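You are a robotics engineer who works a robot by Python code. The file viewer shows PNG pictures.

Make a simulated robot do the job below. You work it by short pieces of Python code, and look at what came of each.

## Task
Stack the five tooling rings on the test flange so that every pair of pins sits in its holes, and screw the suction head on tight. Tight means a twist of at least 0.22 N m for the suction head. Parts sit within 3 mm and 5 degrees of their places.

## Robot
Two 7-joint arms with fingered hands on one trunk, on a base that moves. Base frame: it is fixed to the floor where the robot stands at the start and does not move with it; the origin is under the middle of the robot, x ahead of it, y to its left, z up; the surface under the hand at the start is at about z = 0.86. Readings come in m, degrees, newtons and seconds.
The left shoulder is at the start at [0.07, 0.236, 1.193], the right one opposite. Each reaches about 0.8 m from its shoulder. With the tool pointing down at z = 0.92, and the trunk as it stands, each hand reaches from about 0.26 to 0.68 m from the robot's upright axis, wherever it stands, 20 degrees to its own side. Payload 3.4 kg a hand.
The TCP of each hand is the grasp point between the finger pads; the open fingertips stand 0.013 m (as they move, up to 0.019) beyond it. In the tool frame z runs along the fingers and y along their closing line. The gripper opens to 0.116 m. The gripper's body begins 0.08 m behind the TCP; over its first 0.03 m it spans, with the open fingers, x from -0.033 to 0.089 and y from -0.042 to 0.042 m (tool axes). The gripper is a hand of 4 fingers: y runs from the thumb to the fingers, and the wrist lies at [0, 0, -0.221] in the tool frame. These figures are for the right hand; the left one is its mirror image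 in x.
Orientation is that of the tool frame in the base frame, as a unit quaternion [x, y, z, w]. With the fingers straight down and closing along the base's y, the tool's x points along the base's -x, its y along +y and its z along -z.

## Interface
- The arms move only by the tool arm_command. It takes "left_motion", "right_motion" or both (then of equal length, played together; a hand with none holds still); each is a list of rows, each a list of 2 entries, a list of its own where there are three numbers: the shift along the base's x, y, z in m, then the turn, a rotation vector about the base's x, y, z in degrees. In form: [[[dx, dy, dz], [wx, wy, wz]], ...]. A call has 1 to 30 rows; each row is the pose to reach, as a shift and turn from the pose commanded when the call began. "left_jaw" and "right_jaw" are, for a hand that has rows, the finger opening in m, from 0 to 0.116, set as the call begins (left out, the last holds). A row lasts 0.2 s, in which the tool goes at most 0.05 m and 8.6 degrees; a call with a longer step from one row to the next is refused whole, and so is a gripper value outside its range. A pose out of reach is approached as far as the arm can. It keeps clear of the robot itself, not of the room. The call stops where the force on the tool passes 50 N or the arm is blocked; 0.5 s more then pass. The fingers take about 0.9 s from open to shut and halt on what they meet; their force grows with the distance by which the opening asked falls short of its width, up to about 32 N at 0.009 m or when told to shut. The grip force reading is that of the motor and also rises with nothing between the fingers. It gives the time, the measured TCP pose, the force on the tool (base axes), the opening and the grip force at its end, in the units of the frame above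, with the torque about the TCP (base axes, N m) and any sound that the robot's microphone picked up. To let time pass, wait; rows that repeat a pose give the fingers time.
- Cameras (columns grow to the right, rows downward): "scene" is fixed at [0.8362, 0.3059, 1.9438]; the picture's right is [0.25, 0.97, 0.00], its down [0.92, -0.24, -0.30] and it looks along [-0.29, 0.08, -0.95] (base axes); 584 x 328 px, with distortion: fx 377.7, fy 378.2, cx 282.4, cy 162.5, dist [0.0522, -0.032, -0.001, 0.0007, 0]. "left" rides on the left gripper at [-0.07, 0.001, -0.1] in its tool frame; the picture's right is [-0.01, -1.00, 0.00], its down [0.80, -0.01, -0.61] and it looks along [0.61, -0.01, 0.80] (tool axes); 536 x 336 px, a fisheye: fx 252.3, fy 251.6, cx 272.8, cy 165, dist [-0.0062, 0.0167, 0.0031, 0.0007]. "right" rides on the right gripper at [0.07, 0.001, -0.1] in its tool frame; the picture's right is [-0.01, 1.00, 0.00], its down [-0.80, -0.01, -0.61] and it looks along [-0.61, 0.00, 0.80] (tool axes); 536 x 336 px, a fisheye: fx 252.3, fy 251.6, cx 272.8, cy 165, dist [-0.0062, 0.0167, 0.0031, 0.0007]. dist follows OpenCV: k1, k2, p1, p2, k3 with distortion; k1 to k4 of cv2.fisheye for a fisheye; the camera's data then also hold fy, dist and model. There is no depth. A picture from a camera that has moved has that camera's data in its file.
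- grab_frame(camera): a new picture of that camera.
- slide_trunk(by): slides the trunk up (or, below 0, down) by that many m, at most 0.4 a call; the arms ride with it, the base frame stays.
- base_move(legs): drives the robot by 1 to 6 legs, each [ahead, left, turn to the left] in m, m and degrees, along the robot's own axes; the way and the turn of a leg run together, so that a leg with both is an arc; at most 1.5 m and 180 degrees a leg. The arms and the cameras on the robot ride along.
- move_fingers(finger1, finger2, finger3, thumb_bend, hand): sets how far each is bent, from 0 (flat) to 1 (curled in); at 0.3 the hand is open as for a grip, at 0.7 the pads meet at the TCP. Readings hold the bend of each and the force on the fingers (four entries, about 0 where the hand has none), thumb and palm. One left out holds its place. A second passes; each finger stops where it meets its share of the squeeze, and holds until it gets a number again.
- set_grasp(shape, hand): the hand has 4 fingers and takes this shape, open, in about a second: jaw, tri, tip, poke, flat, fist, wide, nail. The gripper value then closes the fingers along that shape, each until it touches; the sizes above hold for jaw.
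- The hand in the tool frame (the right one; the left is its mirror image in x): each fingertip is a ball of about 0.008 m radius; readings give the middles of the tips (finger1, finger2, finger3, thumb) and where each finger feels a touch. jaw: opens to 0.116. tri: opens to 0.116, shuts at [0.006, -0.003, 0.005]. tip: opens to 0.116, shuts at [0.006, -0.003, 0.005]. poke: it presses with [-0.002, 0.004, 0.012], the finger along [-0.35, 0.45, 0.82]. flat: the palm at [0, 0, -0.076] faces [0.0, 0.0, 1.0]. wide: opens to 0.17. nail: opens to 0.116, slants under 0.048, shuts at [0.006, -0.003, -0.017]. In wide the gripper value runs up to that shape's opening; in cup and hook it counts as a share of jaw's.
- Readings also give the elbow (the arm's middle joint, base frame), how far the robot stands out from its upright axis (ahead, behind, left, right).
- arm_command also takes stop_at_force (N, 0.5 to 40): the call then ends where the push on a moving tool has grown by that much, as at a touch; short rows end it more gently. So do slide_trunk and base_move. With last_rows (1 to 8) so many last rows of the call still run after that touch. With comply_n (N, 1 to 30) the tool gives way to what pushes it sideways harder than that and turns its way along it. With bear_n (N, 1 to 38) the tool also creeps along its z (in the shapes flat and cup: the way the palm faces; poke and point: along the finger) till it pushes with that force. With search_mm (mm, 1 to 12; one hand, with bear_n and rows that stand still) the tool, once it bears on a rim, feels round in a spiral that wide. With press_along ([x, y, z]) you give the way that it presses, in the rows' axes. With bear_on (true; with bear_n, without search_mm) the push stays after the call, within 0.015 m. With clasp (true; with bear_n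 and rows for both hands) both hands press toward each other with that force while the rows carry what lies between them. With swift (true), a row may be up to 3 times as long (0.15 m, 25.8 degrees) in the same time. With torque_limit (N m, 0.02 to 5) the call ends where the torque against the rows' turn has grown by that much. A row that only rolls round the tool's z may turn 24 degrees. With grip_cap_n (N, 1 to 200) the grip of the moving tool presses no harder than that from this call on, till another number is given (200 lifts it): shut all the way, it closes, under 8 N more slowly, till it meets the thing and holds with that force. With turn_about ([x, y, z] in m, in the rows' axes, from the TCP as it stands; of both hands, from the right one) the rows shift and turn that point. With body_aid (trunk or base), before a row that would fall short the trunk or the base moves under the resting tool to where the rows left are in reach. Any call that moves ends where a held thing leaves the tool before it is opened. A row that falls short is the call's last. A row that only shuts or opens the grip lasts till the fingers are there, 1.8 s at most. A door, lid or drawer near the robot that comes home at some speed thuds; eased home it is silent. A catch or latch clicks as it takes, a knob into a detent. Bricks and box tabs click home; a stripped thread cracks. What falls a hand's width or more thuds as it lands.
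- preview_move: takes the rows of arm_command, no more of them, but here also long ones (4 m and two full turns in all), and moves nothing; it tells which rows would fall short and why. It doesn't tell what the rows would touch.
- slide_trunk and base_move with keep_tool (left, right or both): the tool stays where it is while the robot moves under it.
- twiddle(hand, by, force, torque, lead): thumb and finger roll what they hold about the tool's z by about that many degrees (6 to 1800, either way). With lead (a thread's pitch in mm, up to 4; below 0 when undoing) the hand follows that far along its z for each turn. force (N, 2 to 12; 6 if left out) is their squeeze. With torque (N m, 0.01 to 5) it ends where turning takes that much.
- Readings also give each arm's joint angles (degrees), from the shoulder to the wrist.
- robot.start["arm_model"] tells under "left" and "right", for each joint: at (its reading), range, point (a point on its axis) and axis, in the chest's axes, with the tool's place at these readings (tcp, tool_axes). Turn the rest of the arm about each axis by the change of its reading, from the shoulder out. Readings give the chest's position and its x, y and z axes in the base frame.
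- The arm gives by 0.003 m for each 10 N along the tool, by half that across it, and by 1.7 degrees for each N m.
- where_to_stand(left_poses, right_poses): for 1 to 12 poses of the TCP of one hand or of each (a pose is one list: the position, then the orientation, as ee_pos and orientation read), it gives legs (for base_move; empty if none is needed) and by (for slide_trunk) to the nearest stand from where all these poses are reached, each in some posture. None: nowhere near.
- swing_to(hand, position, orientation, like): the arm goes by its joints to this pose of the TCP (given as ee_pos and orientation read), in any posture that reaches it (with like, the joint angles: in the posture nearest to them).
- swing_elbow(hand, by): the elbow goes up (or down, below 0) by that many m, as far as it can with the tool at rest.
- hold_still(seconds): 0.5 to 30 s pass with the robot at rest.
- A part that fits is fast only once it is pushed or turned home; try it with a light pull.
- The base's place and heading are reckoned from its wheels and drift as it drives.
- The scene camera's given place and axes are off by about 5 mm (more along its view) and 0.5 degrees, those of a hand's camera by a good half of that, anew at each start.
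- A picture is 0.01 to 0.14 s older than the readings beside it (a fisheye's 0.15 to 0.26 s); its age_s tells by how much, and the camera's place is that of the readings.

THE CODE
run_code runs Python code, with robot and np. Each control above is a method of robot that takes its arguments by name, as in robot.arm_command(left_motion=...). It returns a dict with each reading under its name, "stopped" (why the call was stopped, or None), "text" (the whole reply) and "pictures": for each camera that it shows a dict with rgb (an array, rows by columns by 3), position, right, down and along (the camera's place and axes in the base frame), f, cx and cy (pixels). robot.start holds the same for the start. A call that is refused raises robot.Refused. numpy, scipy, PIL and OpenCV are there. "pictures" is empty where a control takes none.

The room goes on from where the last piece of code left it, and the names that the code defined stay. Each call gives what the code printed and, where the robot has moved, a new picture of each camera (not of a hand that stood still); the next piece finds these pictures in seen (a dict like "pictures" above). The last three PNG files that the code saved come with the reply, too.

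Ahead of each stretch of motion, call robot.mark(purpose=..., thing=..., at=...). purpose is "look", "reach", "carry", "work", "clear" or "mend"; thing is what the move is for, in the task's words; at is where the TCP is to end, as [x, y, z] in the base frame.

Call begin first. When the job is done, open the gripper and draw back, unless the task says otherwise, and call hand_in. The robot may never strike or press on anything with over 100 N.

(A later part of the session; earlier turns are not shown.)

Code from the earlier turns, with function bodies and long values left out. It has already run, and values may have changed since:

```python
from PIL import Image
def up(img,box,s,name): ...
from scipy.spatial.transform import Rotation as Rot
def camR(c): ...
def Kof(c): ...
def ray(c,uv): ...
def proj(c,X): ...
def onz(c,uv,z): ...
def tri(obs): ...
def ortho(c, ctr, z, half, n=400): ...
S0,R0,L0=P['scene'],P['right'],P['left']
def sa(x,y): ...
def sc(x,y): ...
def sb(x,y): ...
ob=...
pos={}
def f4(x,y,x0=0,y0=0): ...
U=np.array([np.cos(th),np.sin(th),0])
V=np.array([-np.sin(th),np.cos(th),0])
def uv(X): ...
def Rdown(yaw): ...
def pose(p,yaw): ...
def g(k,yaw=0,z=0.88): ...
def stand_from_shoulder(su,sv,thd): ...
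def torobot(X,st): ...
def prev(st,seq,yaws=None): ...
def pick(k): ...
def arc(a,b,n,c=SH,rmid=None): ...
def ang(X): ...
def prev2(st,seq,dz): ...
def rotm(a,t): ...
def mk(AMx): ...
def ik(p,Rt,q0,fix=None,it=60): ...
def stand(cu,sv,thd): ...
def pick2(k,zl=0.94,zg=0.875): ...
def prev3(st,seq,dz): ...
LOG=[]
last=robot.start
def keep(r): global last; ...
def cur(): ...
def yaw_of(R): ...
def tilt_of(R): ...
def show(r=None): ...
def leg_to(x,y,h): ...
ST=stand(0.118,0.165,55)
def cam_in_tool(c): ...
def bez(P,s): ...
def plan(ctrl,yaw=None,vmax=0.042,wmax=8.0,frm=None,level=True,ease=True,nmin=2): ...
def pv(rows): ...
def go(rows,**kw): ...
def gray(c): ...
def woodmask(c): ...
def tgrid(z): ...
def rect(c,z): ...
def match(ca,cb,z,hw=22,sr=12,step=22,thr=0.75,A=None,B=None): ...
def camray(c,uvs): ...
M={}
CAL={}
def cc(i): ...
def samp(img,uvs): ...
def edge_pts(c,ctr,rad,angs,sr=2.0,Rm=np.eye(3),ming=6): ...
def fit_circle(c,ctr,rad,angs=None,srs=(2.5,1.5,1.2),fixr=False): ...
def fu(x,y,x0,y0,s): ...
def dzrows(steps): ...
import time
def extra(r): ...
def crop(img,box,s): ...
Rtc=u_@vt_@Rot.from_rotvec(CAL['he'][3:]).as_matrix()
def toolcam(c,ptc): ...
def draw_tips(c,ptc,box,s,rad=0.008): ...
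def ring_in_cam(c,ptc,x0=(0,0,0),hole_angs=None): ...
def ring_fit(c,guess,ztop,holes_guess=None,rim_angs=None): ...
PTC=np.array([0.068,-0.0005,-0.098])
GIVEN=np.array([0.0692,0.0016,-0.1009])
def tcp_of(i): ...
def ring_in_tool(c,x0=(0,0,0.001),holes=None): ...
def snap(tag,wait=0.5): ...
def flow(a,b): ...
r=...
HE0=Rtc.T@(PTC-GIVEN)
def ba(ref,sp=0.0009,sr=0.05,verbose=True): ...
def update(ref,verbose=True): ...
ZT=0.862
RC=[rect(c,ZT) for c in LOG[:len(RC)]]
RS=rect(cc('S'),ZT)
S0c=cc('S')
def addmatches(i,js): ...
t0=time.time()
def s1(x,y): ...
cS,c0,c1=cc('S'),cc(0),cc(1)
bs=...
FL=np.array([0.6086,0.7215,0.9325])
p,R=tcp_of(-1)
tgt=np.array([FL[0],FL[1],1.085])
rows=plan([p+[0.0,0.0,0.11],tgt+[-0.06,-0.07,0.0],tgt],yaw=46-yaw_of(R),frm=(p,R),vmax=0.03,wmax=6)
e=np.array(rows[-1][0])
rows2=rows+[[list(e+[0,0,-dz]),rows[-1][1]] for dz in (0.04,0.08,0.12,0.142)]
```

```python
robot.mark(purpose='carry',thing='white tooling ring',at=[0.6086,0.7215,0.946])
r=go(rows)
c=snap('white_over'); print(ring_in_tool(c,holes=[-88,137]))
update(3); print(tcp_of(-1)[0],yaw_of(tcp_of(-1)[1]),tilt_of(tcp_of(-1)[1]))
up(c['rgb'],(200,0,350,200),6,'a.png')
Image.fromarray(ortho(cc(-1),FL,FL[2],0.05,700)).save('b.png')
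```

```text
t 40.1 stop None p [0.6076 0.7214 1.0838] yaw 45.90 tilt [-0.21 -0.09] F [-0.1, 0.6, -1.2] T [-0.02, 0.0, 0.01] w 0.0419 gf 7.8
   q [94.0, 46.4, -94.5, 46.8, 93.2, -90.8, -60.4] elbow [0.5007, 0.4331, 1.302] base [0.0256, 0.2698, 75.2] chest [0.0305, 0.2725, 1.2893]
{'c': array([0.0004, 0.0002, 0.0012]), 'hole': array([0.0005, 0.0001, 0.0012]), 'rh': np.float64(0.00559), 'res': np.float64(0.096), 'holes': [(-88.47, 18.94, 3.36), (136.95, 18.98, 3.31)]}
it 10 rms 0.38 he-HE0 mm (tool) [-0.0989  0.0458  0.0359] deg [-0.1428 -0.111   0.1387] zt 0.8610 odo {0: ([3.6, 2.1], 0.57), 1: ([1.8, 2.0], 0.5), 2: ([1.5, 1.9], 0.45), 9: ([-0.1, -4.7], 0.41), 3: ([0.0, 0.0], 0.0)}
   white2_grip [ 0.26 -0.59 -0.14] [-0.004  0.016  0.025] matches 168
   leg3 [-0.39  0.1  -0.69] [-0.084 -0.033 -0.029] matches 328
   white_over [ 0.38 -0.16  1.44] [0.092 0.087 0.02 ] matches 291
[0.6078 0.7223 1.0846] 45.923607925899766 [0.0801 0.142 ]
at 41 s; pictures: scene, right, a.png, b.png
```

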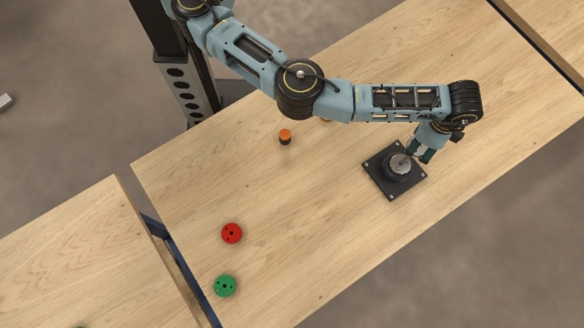

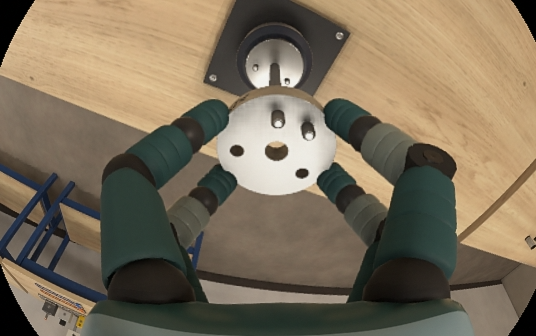

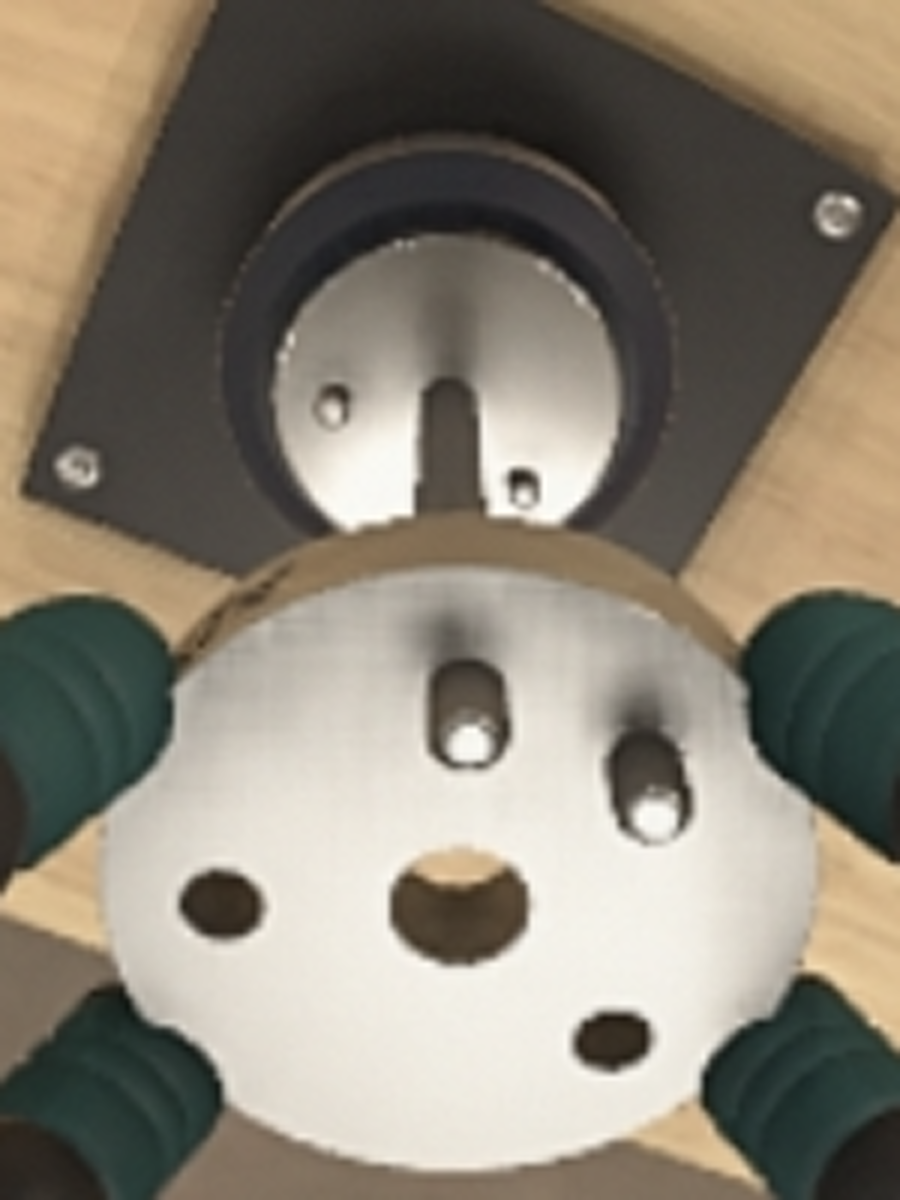

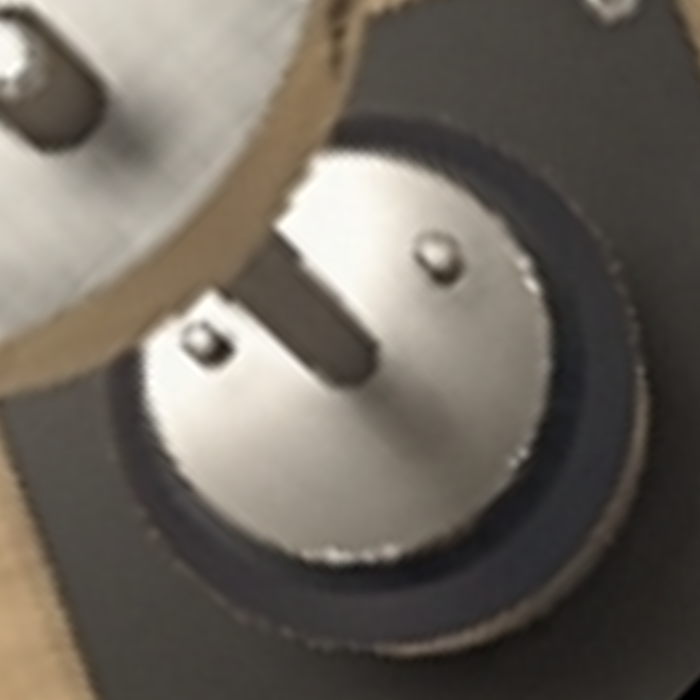

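```python
c=cc(-1)
angs=np.r_[np.arange(110,345,3)]
o=fit_circle(c,FL,0.029,angs=angs); print('rim',o[:3])
for cam,nm in ((cc(1),'leg1'),(cc('S'),'S')): print(nm,fit_circle(cam,FL,0.029,srs=(1.5,1.2))[:3])
b=fit_circle(c,FL,0.0047,angs=np.arange(150,305,5),srs=(1.5,1.2)); print('stud foot',b[:3])
F0=o[0]
for q in [(333,406),(523,488)]:
    for hh in (0.003,0.004):
        d=onz(c,fu(*q,200,0,6),FL[2]+hh)[0]-F0; print(hh,np.hypot(*d[:2]).round(4),np.degrees(np.arctan2(d[1],d[0])).round(1),end=' | ')
    print()
# stud width
for row in (70,74,78,82):
    I=c['rgb'][row,262:290].astype(float).mean(1); print(row,I.round(0))
p,R=tcp_of(-1); oo=ring_in_tool(LOG[-1],holes=[-88,137]); rc=p+R.apply(oo['c']); print('ring',rc,'holes world',[yaw_of(R)+180-h[0] for h in oo['holes']])
up(c['rgb'],(240,35,312,95),16,'a.png')
up(LOG[1]['rgb'],(290,185,335,240),20,'b.png')
```

```text
rim (array([0.6075, 0.7217, 0.9325]), np.float64(0.028970220125577203), np.float64(0.00015542522406851098))
leg1 (array([0.6071, 0.7214, 0.9325]), np.float64(0.02923933466901324), np.float64(0.0003760729063010688))
S (array([0.6089, 0.7213, 0.9325]), np.float64(0.029896560364621624), np.float64(0.00027195506369091793))
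stud foot (array([0.6079, 0.7222, 0.9325]), np.float64(0.004945981874448496), np.float64(5.147241045559518e-05))
0.003 0.0189 -45.1 | 0.004 0.0188 -45.9 | 
0.003 0.0195 86.4 | 0.004 0.0192 87.0 | 
70 [222. 222. 226. 229. 231. 234. 237. 183.  97.  64.  71.  74.  73.  74.  75.  72.  66.  87. 225. 228. 226. 222. 221. 220. 219. 218. 214. 213.]
74 [244. 244. 245. 246. 247. 246. 238. 163.  93.  72.  76.  77.  76.  76.  78.  77.  73.  89. 222. 242. 240. 236. 231. 228. 227. 225. 223. 221.]
78 [246. 248. 246. 247. 247. 246. 240. 184. 101.  72.  76.  75.  77.  76.  78.  77.  74.  85. 205. 239. 247. 243. 213. 109.  96. 105. 150. 213.]
82 [247. 246. 247. 247. 246. 245. 223.  88.  72.  78.  79.  79.  76.  76.  79.  80.  77.  81. 148. 216. 245. 244. 223. 143. 211. 235. 181. 126.]
ring [0.6074 0.7222 1.0834] holes world [np.float64(314.3936079258998), np.float64(88.97360792589978)]
at 41 s; pictures: a.png, b.png
```

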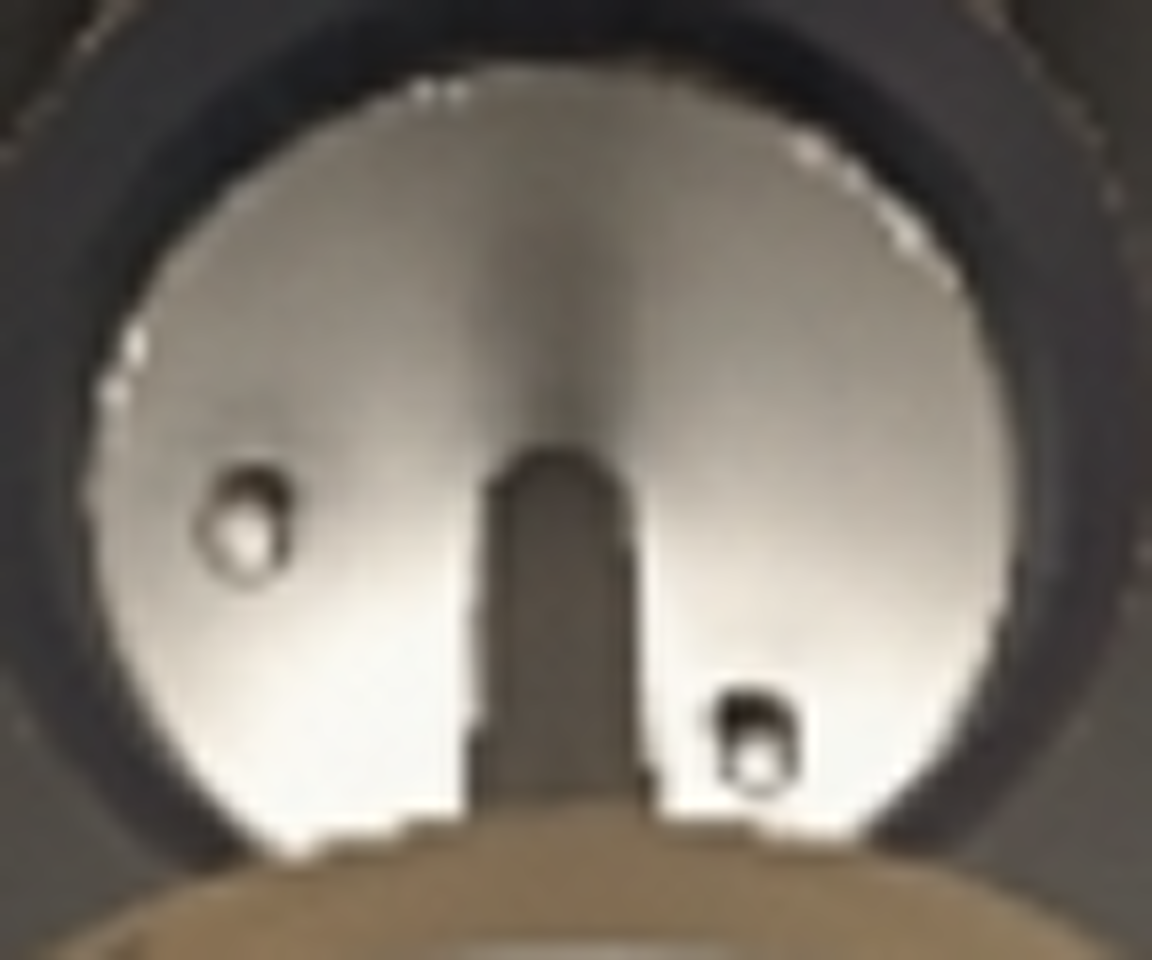

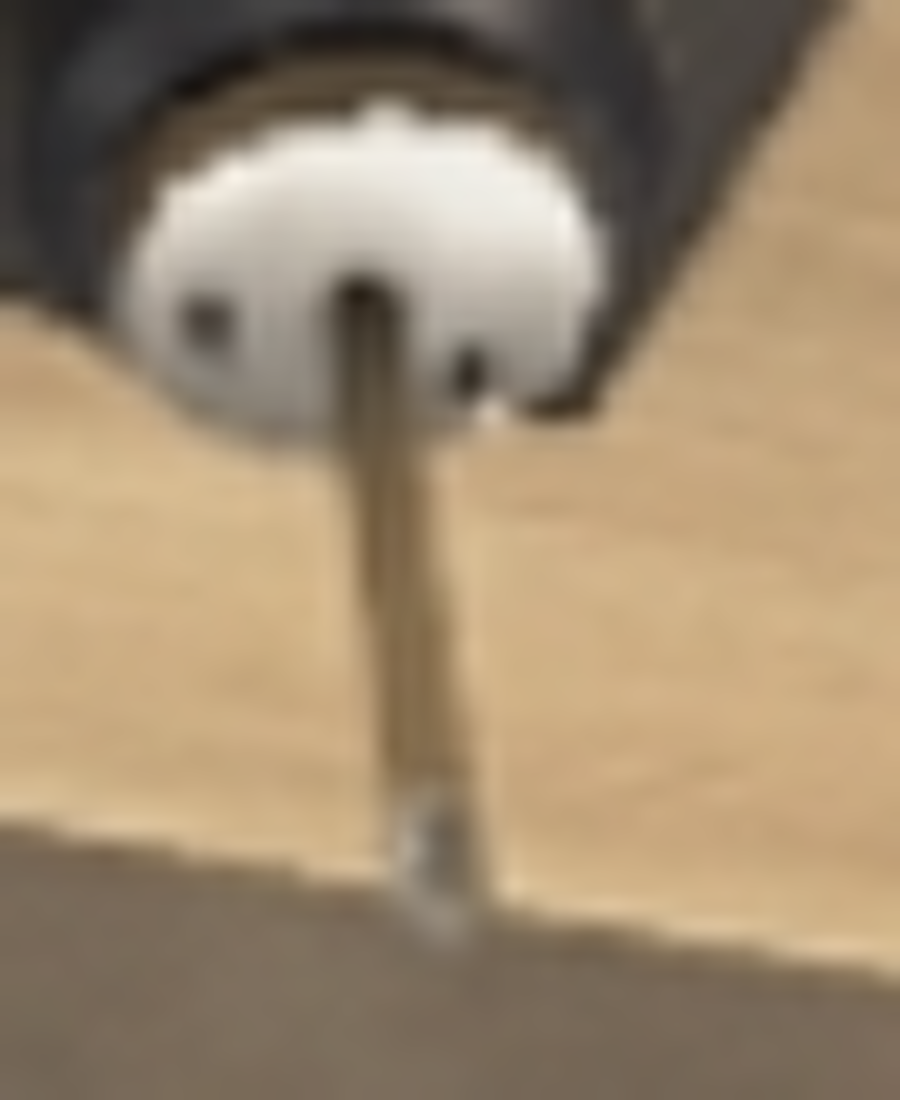

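```python
FL=np.array([0.6078,0.7220,0.9325])
d=np.r_[FL[:2]-rc[:2],1.045-p[2]]
r=go(plan([p+d],yaw=-1.2,frm=(p,R),vmax=0.015))
r=go(dzrows([-0.002]*11+[-0.003,-0.004]),stop_at_force=4); extra(r)
c=snap('white_on'); extra(last)
up(c['rgb'],(180,20,380,220),6,'a.png')
```

```text
t 42.0 stop None p [0.6087 0.7223 1.0434] yaw 44.92 tilt [-0.06 -0.15] F [0.6, 0.7, -0.2] T [0.02, -0.01, -0.01] w 0.0423 gf 7.5
   q [89.3, 46.1, -93.9, 46.1, 92.7, -86.5, -59.7] elbow [0.5037, 0.4359, 1.2864] base [0.0256, 0.2698, 75.2] chest [0.0304, 0.2727, 1.2893]
t 44.9 stop stopped in row 12 (right hand): the force on the tool changed by as much as was asked; the commanded pose now lies on the row's line, as far along as the tool got p [0.6078 0.7213 1.0275] yaw 44.92 tilt [-0.06 -0.15] F [-0.8, 2.1, 0.0] T [0.01, -0.01, -0.01] w 0.0423 gf 7.3
   q [87.1, 46.1, -93.4, 46.1, 92.4, -84.6, -59.7] elbow [0.5027, 0.4341, 1.2752] base [0.0256, 0.2698, 75.2] chest [0.0318, 0.273, 1.2889]
{'right_touch': [[0.0163, 0.0239, 0.0053], [-0.0153, 0.0236, 0.0041], [-0.0158, -0.0226, 0.0044], [0.0162, -0.0225, 0.0044]], "right joints allow a turn about the tool's z of": [230.0, -110.0], 'stopped in row 12 (right hand)': "the force on the tool changed by as much as was asked; the commanded pose now lies on the row's line, as far along as the tool got"} ff [6.7, 6.9, 6.4, 0.1, 4.9, 0.0] tips [[0.0192, 0.0284, 0.0049], [-0.019, 0.0295, 0.0044], [-0.0192, -0.028, 0.0036], [0.0196, -0.0281, 0.0042]]
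{'right_mean force': [-0.6, 2.5, 0.48], 'right_touch': [[0.0164, 0.0242, 0.0052], [-0.0154, 0.0242, 0.005], [-0.0166, -0.0233, 0.0042], [0.0161, -0.0235, 0.0039]]} ff [6.9, 7.0, 6.4, 0.1, 4.9, 0.0] tips [[0.0192, 0.0284, 0.0049], [-0.019, 0.0295, 0.0044], [-0.0192, -0.028, 0.0036], [0.0196, -0.0281, 0.0042]]
at 45 s; pictures: scene, right, a.png
```

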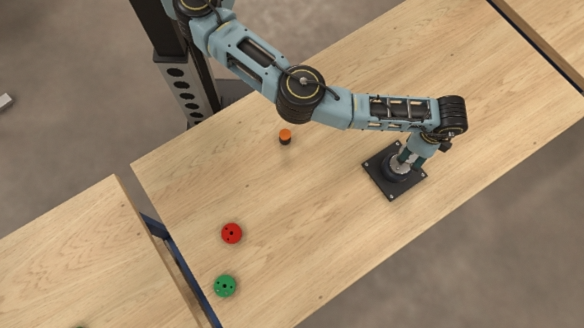

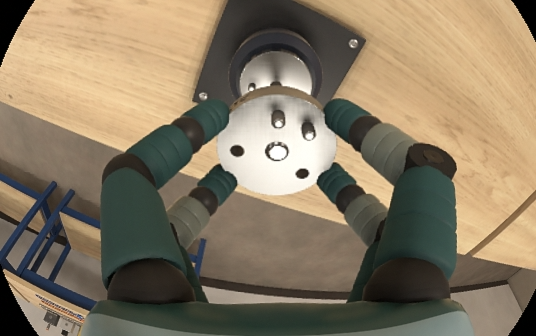

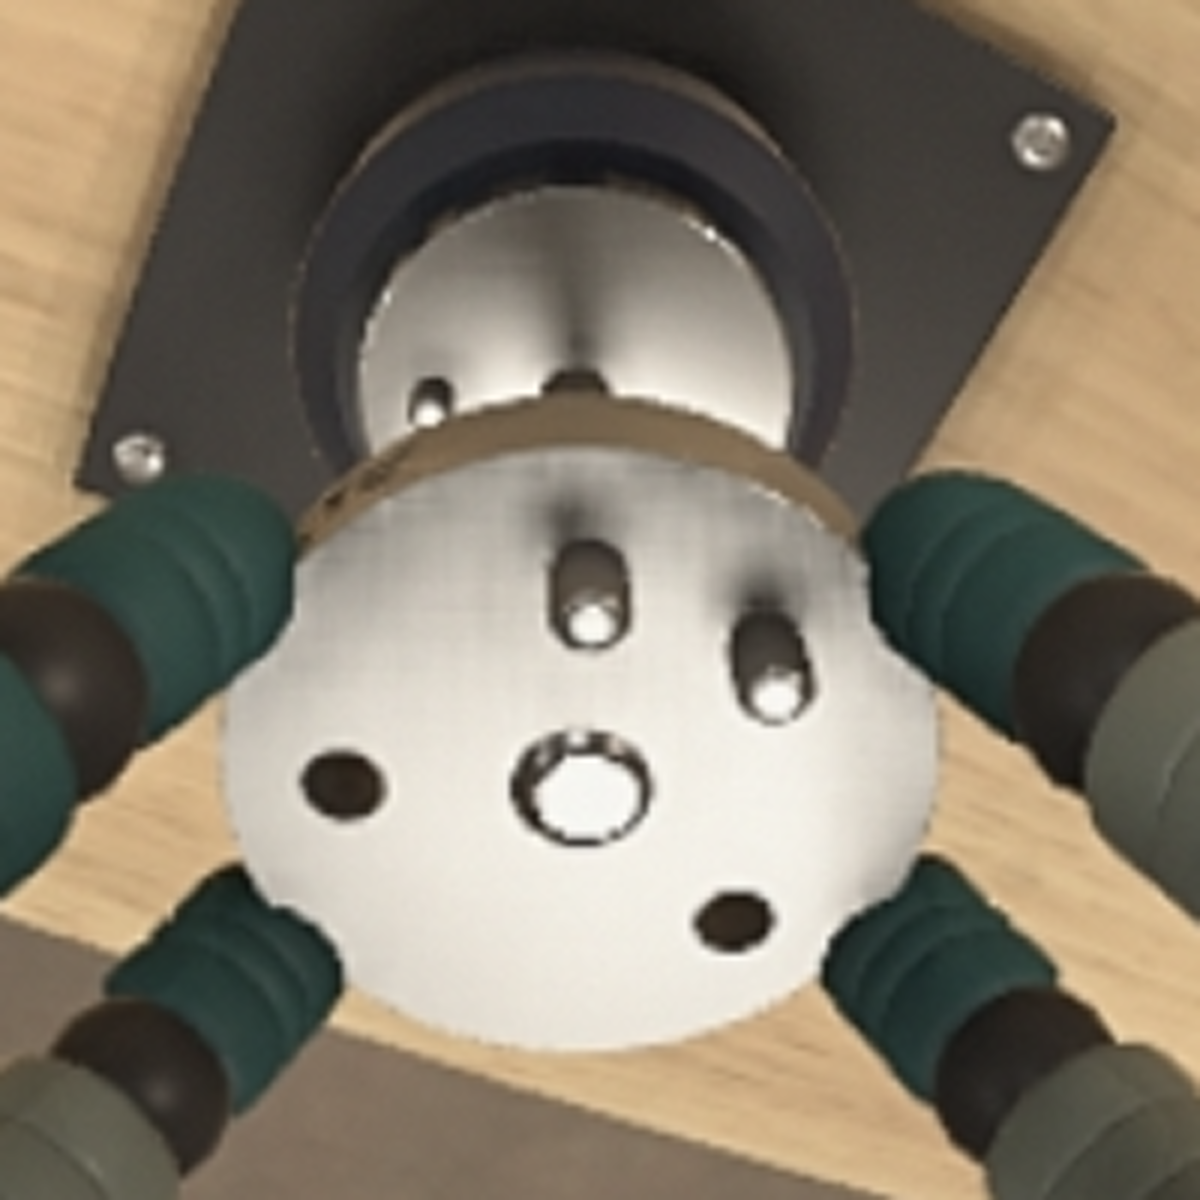

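```python
def rows_xyz(off,steps,yaw=0.):
    zs=np.cumsum(steps); n=len(zs)
    return [[[float(off[0]),float(off[1]),float(z)],[0.,0.,float(yaw*min(1,(i+1)/3))]] for i,z in enumerate(zs)]
r=go(rows_xyz((-0.0002,0.0008),[-0.002]+[-0.0048]*14),stop_at_force=6); extra(r)
c=snap('white_down'); extra(last); print(ring_in_tool(c,holes=[-88,137]))
up(c['rgb'],(180,20,380,320),4,'a.png')
```

```text
t 46.6 stop stopped in row 3 (right hand): the force on the tool changed by as much as was asked; the commanded pose now lies on the row's line, as far along as the tool got p [0.6082 0.7223 1.0268] yaw 44.92 tilt [-0.17 -0.19] F [-0.8, 1.2, -0.9] T [0.02, 0.05, 0.01] w 0.0419 gf 7.4
   q [86.8, 45.7, -93.0, 45.5, 92.1, -84.7, -60.0] elbow [0.5003, 0.4372, 1.2758] base [0.0256, 0.2698, 75.2] chest [0.0321, 0.2727, 1.2889]
{'right_touch': [[0.016, 0.0236, 0.0038], [-0.0147, 0.024, 0.0035], [-0.0152, -0.0228, 0.0034], [0.0165, -0.0226, 0.0039]], "right joints allow a turn about the tool's z of": [230.0, -110.0], 'stopped in row 3 (right hand)': "the force on the tool changed by as much as was asked; the commanded pose now lies on the row's line, as far along as the tool got"} ff [6.7, 6.6, 6.4, 0.0, 5.3, 0.0] tips [[0.0192, 0.0284, 0.0049], [-0.0201, 0.0285, 0.0043], [-0.0192, -0.028, 0.0036], [0.0196, -0.0281, 0.0042]]
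{'right_mean force': [-0.23, 0.71, -0.88], 'right_touch': [[0.0169, 0.0247, 0.0042], [-0.0147, 0.0243, 0.0051], [-0.0167, -0.0233, 0.0044], [0.0158, -0.0238, 0.0039]]} ff [7.0, 6.8, 7.4, 0.0, 6.4, 0.0] tips [[0.0192, 0.0284, 0.0049], [-0.0198, 0.0291, 0.0053], [-0.0192, -0.028, 0.0036], [0.0196, -0.0281, 0.0042]]
{'c': array([0.0007, 0.0004, 0.0004]), 'hole': array([0.0008, 0.0002, 0.0004]), 'rh': np.float64(0.00561), 'res': np.float64(0.151), 'holes': [(-88.41, 18.91, 3.35), (136.94, 18.94, 3.32)]}
at 47 s; pictures: scene, a.png
```

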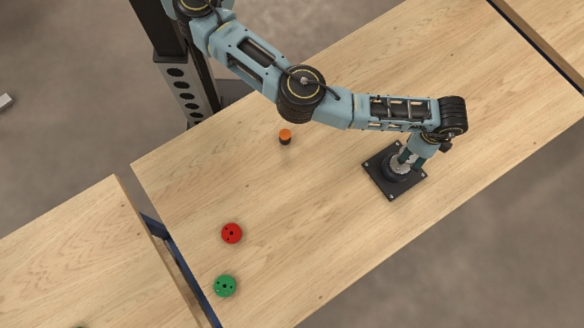

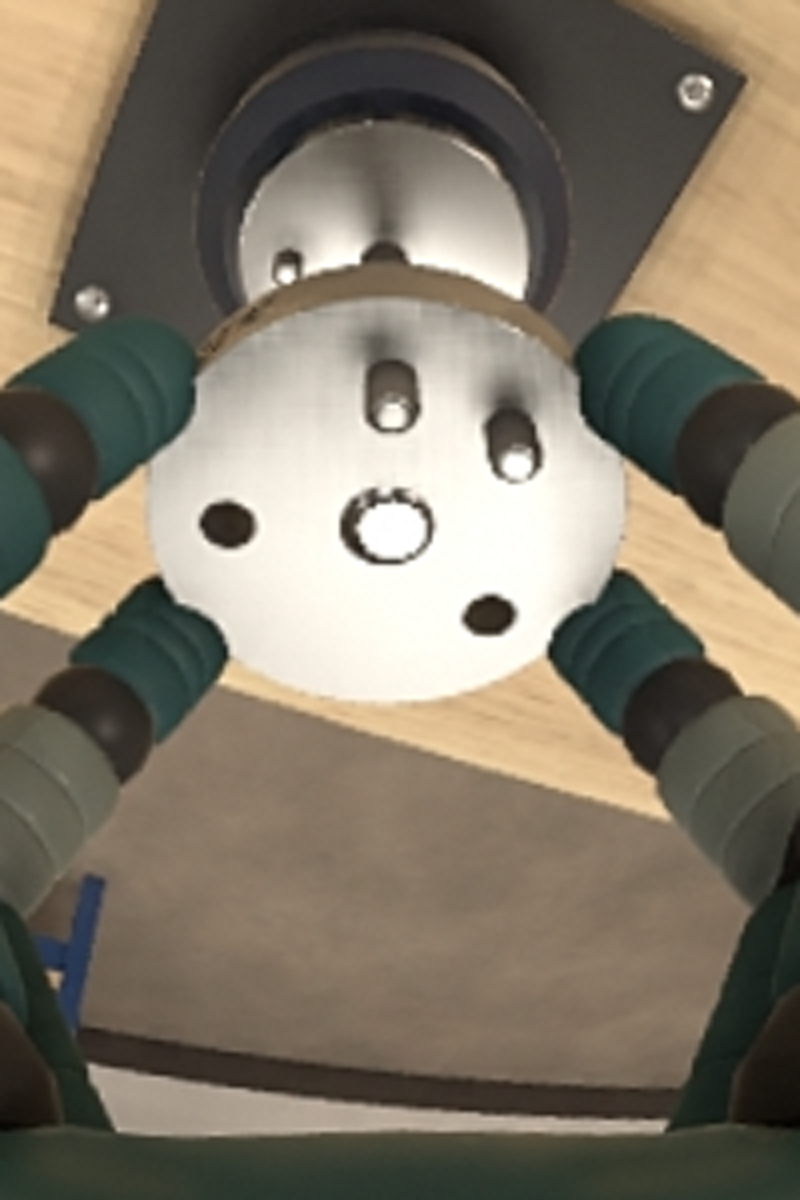

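```python
update(3)
for i in (-3,-2,-1):
    c=cc(i); p,R=tcp_of(i); oo=ring_in_tool(LOG[i],holes=[-88,137]); rc=p+R.apply(oo['hole'])
    o=fit_circle(c,FL,0.029,angs=np.arange(130,320,3),fixr=True); b=fit_circle(c,FL,0.005,angs=np.arange(185,265,5),srs=(1.5,1.2),fixr=True)
    print(LOG[i]['tag'],'tcp',p,'tilt',tilt_of(R),'ring',rc,'rim',o[0],'foot',b[0])
Image.fromarray(np.hstack([crop(LOG[i]['rgb'],(258,135,296,168),20) for i in (-2,-1)])).save('a.png')
t=toolcam(LOG[-1],PTC)
k=fit_circle(t,oo['hole']+[-0.0007,0.0005,0],0.0038,srs=(1.5,1.0)); print('tip disc',k[:3],k[0]-oo['hole'])
up(LOG[1]['rgb'],(300,215,325,240),36,'b.png')
```

```text
it 6 rms 0.35 he-HE0 mm (tool) [-0.2675  0.0878  0.0295] deg [-0.1448 -0.0855  0.1134] zt 0.8610 odo {0: ([3.5, 2.1], 0.59), 1: ([1.7, 1.9], 0.53), 2: ([1.4, 1.8], 0.48), 9: ([-0.2, -4.7], 0.43), 3: ([0.0, 0.0], 0.0)}
   white_over [-0.17  0.05  1.45] [0.075 0.106 0.049] matches 623
   white_on [ 0.92 -0.7  -0.43] [ 0.093  0.021 -0.033] matches 601
   white_down [0.06 0.39 0.21] [-0.025 -0.031 -0.017] matches 598
white_over tcp [0.6073 0.7227 1.0846] tilt [0.059  0.1304] ring [0.6068 0.7224 1.0833] rim [0.6069 0.722  0.9325] foot [0.6074 0.7226 0.9325]
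white_on tcp [0.6078 0.722  1.0268] tilt [-0.0691 -0.0237] ring [0.6073 0.722  1.0256] rim [0.6071 0.7221 0.9325] foot [0.6075 0.7228 0.9325]
white_down tcp [0.6084 0.7226 1.0258] tilt [-0.0621 -0.0558] ring [0.6077 0.7221 1.0253] rim [0.607  0.7221 0.9325] foot [0.6074 0.7225 0.9325]
tip disc (array([0.0002, 0.0008, 0.0004]), np.float64(0.004074424602186751), np.float64(7.29676274768996e-05)) [-0.0006  0.0006  0.    ]
at 47 s; pictures: a.png, b.png
```

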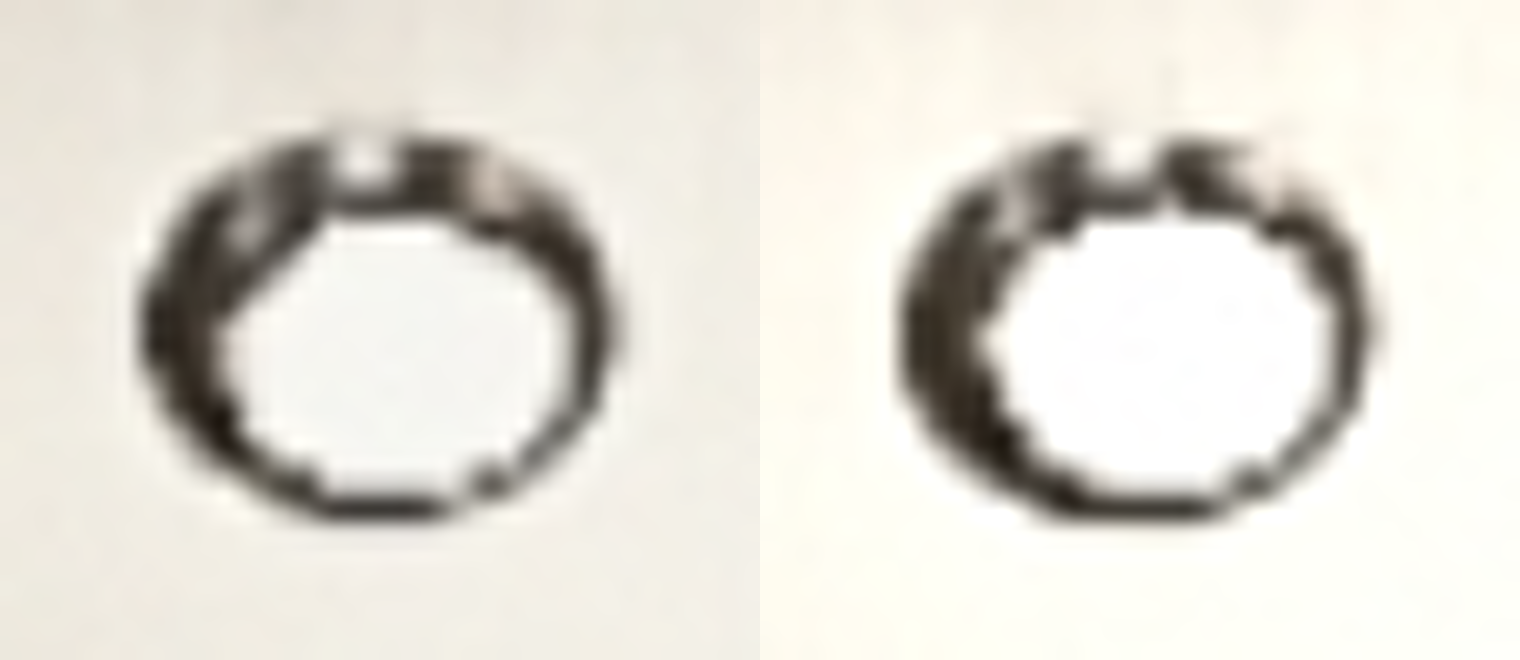

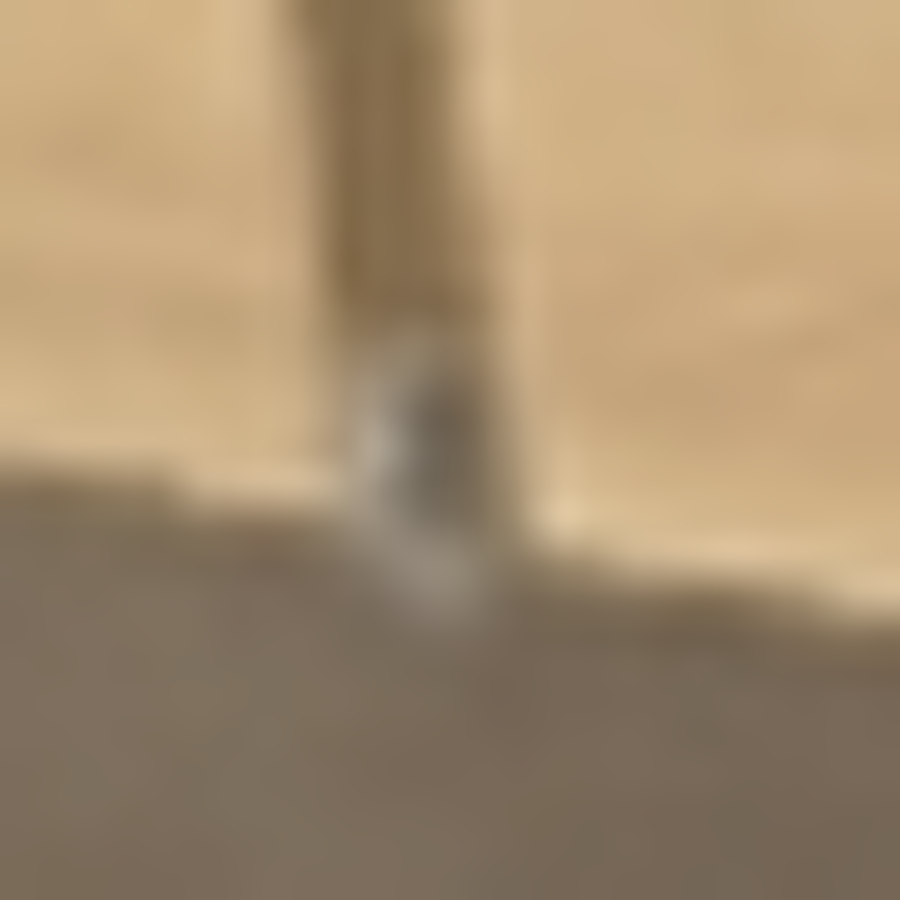

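```python
r=go(rows_xyz((-0.0005,0.0006),[0.0006,0,-0.0012,-0.0012,-0.0015,-0.002,-0.003]+[-0.0048]*12),stop_at_force=5); extra(r)
c=snap('white_down2'); extra(last); print(ring_in_tool(c,holes=[-88,137]))
up(c['rgb'],(180,20,380,320),4,'a.png')
```

```text
t 52.0 stop None p [0.6067 0.7232 0.96  ] yaw 44.92 tilt [-0.06 -0.15] F [0.3, 0.3, -1.2] T [-0.03, 0.0, 0.0] w 0.0422 gf 7.1
   q [79.0, 41.8, -91.6, 39.0, 91.8, -78.0, -62.7] elbow [0.4901, 0.4476, 1.2472] base [0.0256, 0.2698, 75.2] chest [0.0321, 0.2726, 1.289]
{'right_touch': [[0.0165, 0.0246, 0.0047], [-0.0151, 0.0238, 0.0047], [-0.0163, -0.0233, 0.0039], [0.0161, -0.0238, 0.0038]], "right joints allow a turn about the tool's z of": [230.0, -110.0]} ff [6.7, 6.4, 6.7, 0.0, 6.2, 0.1] tips [[0.0192, 0.0284, 0.0049], [-0.0198, 0.0291, 0.0053], [-0.0192, -0.028, 0.0036], [0.0196, -0.0281, 0.0042]]
{'right_mean force': [-0.09, 0.36, -0.79], 'right_touch': [[0.0163, 0.0234, 0.005], [-0.0147, 0.0237, 0.0057], [-0.016, -0.0232, 0.0042], [0.0157, -0.0248, 0.0043]]} ff [6.7, 6.4, 6.7, 0.0, 6.2, 0.0] tips [[0.0192, 0.0284, 0.0049], [-0.0198, 0.0291, 0.0053], [-0.0192, -0.028, 0.0036], [0.0196, -0.0281, 0.0042]]
{'c': array([0.0006, 0.    , 0.0009]), 'hole': array([0.0006, 0.    , 0.0009]), 'rh': np.float64(0.00562), 'res': np.float64(0.155), 'holes': [(-88.18, 18.97, 3.36), (137.03, 19.0, 3.33)]}
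at 53 s; pictures: scene, right, a.png
```

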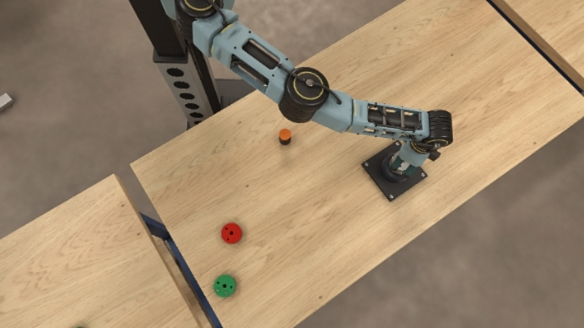

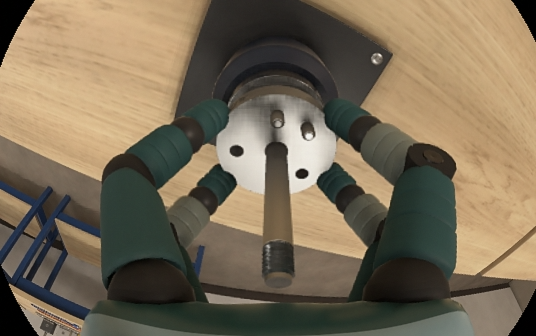

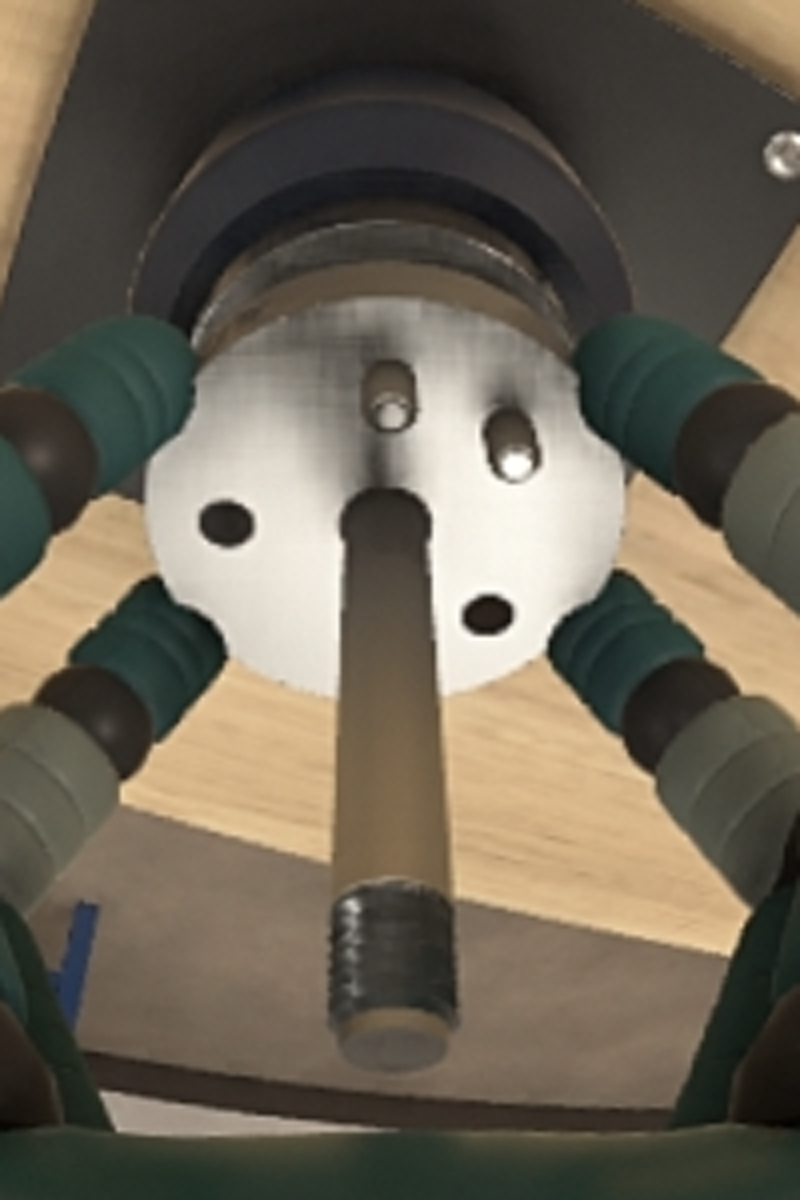

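```python
r=go(rows_xyz((0,0.0001),[-0.002,-0.002]+[-0.001]*13),stop_at_force=4); extra(r)
c=snap('white_seat'); extra(last); oo=ring_in_tool(c,holes=[-88,137]); print(oo)
update(3); p,R=tcp_of(-1); print(p,'ring top',p+R.apply(oo['c']),'yaw',yaw_of(R))
up(c['rgb'],(180,20,380,320),4,'a.png')
```

```text
t 56.5 stop stopped in row 15 (right hand): the force on the tool changed by as much as was asked; the commanded pose now lies on the row's line, as far along as the tool got p [0.6068 0.7224 0.9435] yaw 44.77 tilt [ 0.15 -0.06] F [2.9, 1.5, 1.3] T [0.0, -0.02, -0.07] w 0.0422 gf 6.9
   q [77.0, 40.5, -91.1, 36.6, 91.7, -76.4, -63.7] elbow [0.4824, 0.4463, 1.237] base [0.0256, 0.2698, 75.2] chest [0.0313, 0.2716, 1.2897]
{'right_touch': [[0.0169, 0.0236, 0.0052], [-0.0145, 0.024, 0.0053], [-0.0161, -0.0241, 0.0039], [0.0156, -0.0239, 0.004]], "right joints allow a turn about the tool's z of": [230.0, -100.0], 'stopped in row 15 (right hand)': "the force on the tool changed by as much as was asked; the commanded pose now lies on the row's line, as far along as the tool got"} ff [5.8, 7.0, 7.5, 0.0, 5.9, 0.8] tips [[0.0192, 0.0284, 0.0049], [-0.0198, 0.0291, 0.0053], [-0.0192, -0.028, 0.0036], [0.0196, -0.0281, 0.0042]]
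{'right_mean force': [2.87, 1.67, 0.99], 'right_touch': [[0.016, 0.0251, 0.005], [-0.0154, 0.0238, 0.0047], [-0.0162, -0.0243, 0.004], [0.0164, -0.0239, 0.0046]]} ff [5.8, 7.0, 7.2, 0.0, 5.8, 0.7] tips [[0.0192, 0.0284, 0.0049], [-0.0198, 0.0291, 0.0053], [-0.0192, -0.028, 0.0036], [0.0196, -0.0281, 0.0042]]
{'c': array([ 0.0004, -0.0001,  0.0008]), 'hole': array([ 0.0004, -0.    ,  0.0008]), 'rh': np.float64(0.00563), 'res': np.float64(0.096), 'holes': [(-87.95, 18.94, 3.38), (137.31, 19.07, 3.34)]}
it 4 rms 0.34 he-HE0 mm (tool) [-0.2141  0.1005  0.026 ] deg [-0.1476 -0.0957  0.117 ] zt 0.8611 odo {0: ([3.6, 2.0], 0.6), 1: ([1.7, 1.8], 0.53), 2: ([1.5, 1.7], 0.49), 9: ([-0.1, -4.9], 0.44), 3: ([0.0, 0.0], 0.0)}
   white_down [0.22 0.27 0.23] [-0.029 -0.019 -0.012] matches 776
   white_down2 [0.02 0.38 0.05] [ 0.011 -0.009  0.011] matches 530
   white_seat [-0.57  0.14 -0.42] [-0.023 -0.081 -0.031] matches 430
[0.6077 0.7224 0.9442] ring top [0.6075 0.7221 0.9434] yaw 44.85917509305699
at 57 s; pictures: scene, right, a.png
```

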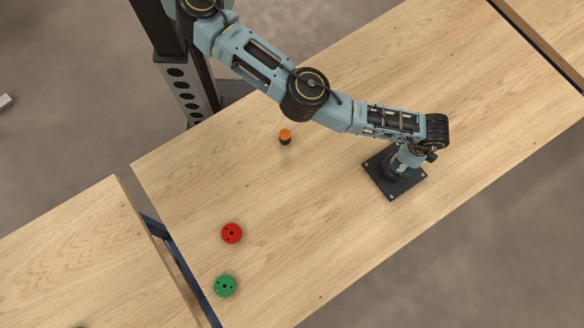

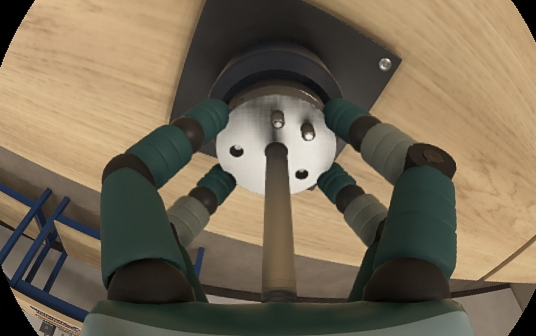

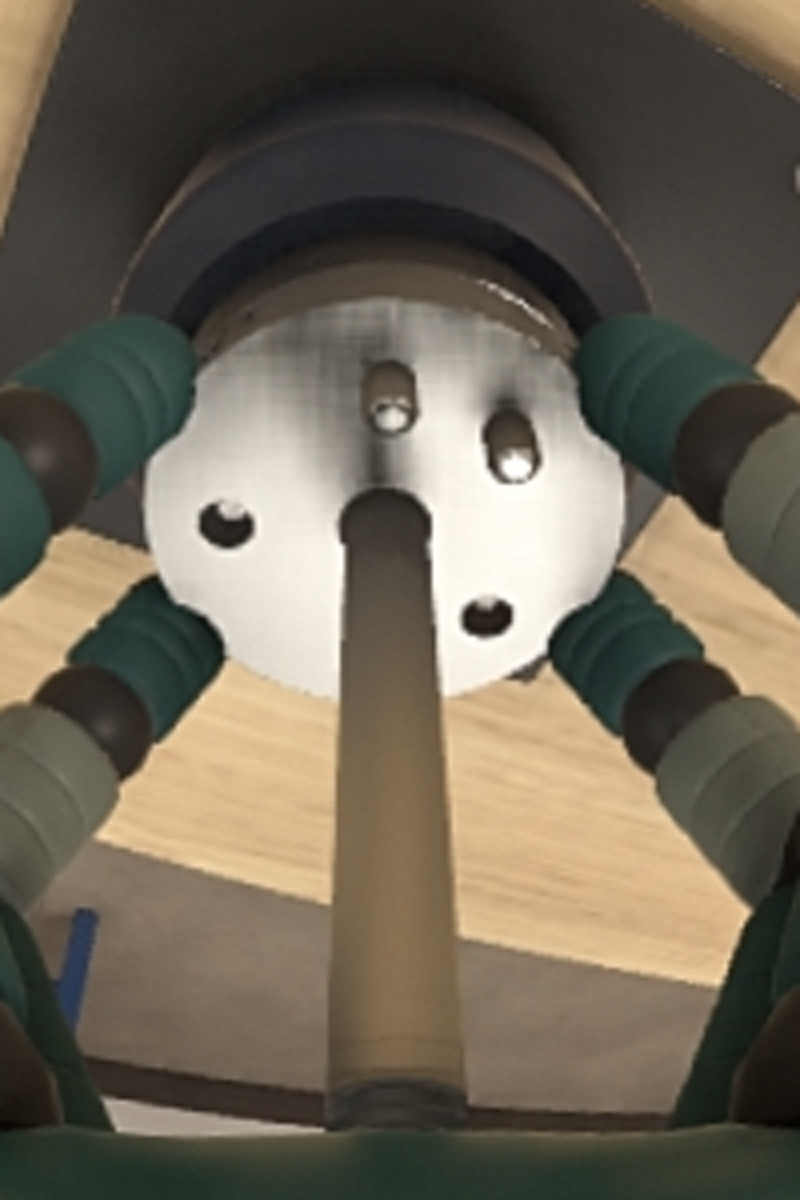

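```python
def path_pts(p,segs):
    C=[np.array(p,float)]
    for sg in segs:
        P_=[C[-1]]+[np.array(a,float) for a in sg]
        C+= [bez(P_,s) for s in np.linspace(0,1,80)[1:]]
    return np.array(C)
def plan2(p,R,segs,yaw=0.,yawspan=(0,1),vmax=0.04,wmax=7.8,v0=0.012,v1=0.006,acc=0.011,pre=0):
    C=path_pts(p,segs); L=np.r_[0,np.cumsum(np.linalg.norm(np.diff(C,axis=0),axis=1))]; T=L[-1]
    fix=(Rdown(yaw_of(R))*R.inv()).as_rotvec()
    a,b=yawspan
    def yf(s):
        u=np.clip((s/T-a)/(b-a),0,1); return 0.6*u+0.4*u*u*(3-2*u)
    ss=np.linspace(0,T,2000); dy=np.abs(np.gradient(yf(ss),ss))*abs(yaw)
    v=np.minimum(vmax,wmax/np.maximum(dy,1e-9))
    v=np.minimum(v,np.sqrt(v0**2+2*acc*ss)); v=np.minimum(v,np.sqrt(v1**2+2*acc*(T-ss)))
    tt=np.r_[0,np.cumsum(np.diff(ss)/v[1:])]; n=int(np.ceil(tt[-1]))
    rows=[[[0.,0.,0.],[0.,0.,0.]] for i in range(pre)]
    for k in range(1,n+1):
        s=np.interp(tt[-1]*k/n,tt,ss); X=np.array([np.interp(s,L,C[:,i]) for i in range(3)])
        y=yaw*yf(s)
        rv=np.degrees((Rot.from_euler('z',y,degrees=True)*Rot.from_rotvec(fix*s/T)).as_rotvec()) if abs(yaw)<175 else np.array([0,0,y])
        rows.append([[float(x) for x in X-p],[float(x) for x in rv]])
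    return rows
def ring_world(k,views,thick):
    out=[]
    for i in views:
        c=cc(i); o=ring_fit(c,pos[k],CAL['zt']+thick,HOLES[k]); o.pop('prof'); out.append(o); print(k,LOG[i]['tag'],o['c'],round(o['R'],4),[(float(h[0]),float(h[1])) for h in o['holes']])
    return out
HOLES={'blue':[0,-44],'yellow':[-88,-163],'green':[67,-129],'red':[-40,-145]}
tags={c['tag']:i for i,c in enumerate(LOG)}
ob_=ring_world('blue',[1,tags['leg3']],0.0205); ring_world('yellow',[1],0.0135)
B=ob_[-1]['c']; p,R=tcp_of(-1)
tgt=np.array([B[0],B[1],CAL['zt']+0.0165])
segs=[[p+[0,0,0.05]],[p+[0,0,0.11],p+[-0.07,-0.055,0.11],(p+tgt)/2*[1,1,0]+[0,0,1.01]],[np.r_[(tgt+0.25*(p-tgt))[:2],0.975],tgt+[0,0,0.085],tgt+[0,0,0.03]],[tgt]]
rows=plan2(p,R,segs,yaw=40,yawspan=(0.2,0.9),pre=2); print(len(rows)); print(np.round([np.array(r_[0])+p for r_ in rows],3))
pv(rows)
```

```text
blue leg1 [0.2904 0.4922 0.8816] 0.029 [(-0.46, 18.54), (-45.99, 19.32)]
blue leg3 [0.2903 0.492  0.8816] 0.0288 [(1.15, 18.98), (-43.81, 18.87)]
yellow leg1 [0.3783 0.583  0.8746] 0.0287 [(-87.99, 19.04), (-161.39, 19.11)]
18
[[0.608 0.722 0.944]
 [0.608 0.722 0.944]
 [0.608 0.722 0.961]
 [0.608 0.722 0.989]
 [0.599 0.716 1.024]
 [0.571 0.695 1.04 ]
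 [0.54  0.671 1.04 ]
 [0.509 0.649 1.034]
 [0.478 0.627 1.023]
 [0.448 0.606 1.009]
 [0.417 0.584 0.997]
 [0.387 0.562 0.986]
 [0.357 0.54  0.974]
 [0.327 0.519 0.96 ]
 [0.301 0.5   0.938]
 [0.29  0.492 0.91 ]
 [0.29  0.492 0.888]
 [0.29  0.492 0.878]]
preview: every row is in reach
at 57 s; pictures: scene
```

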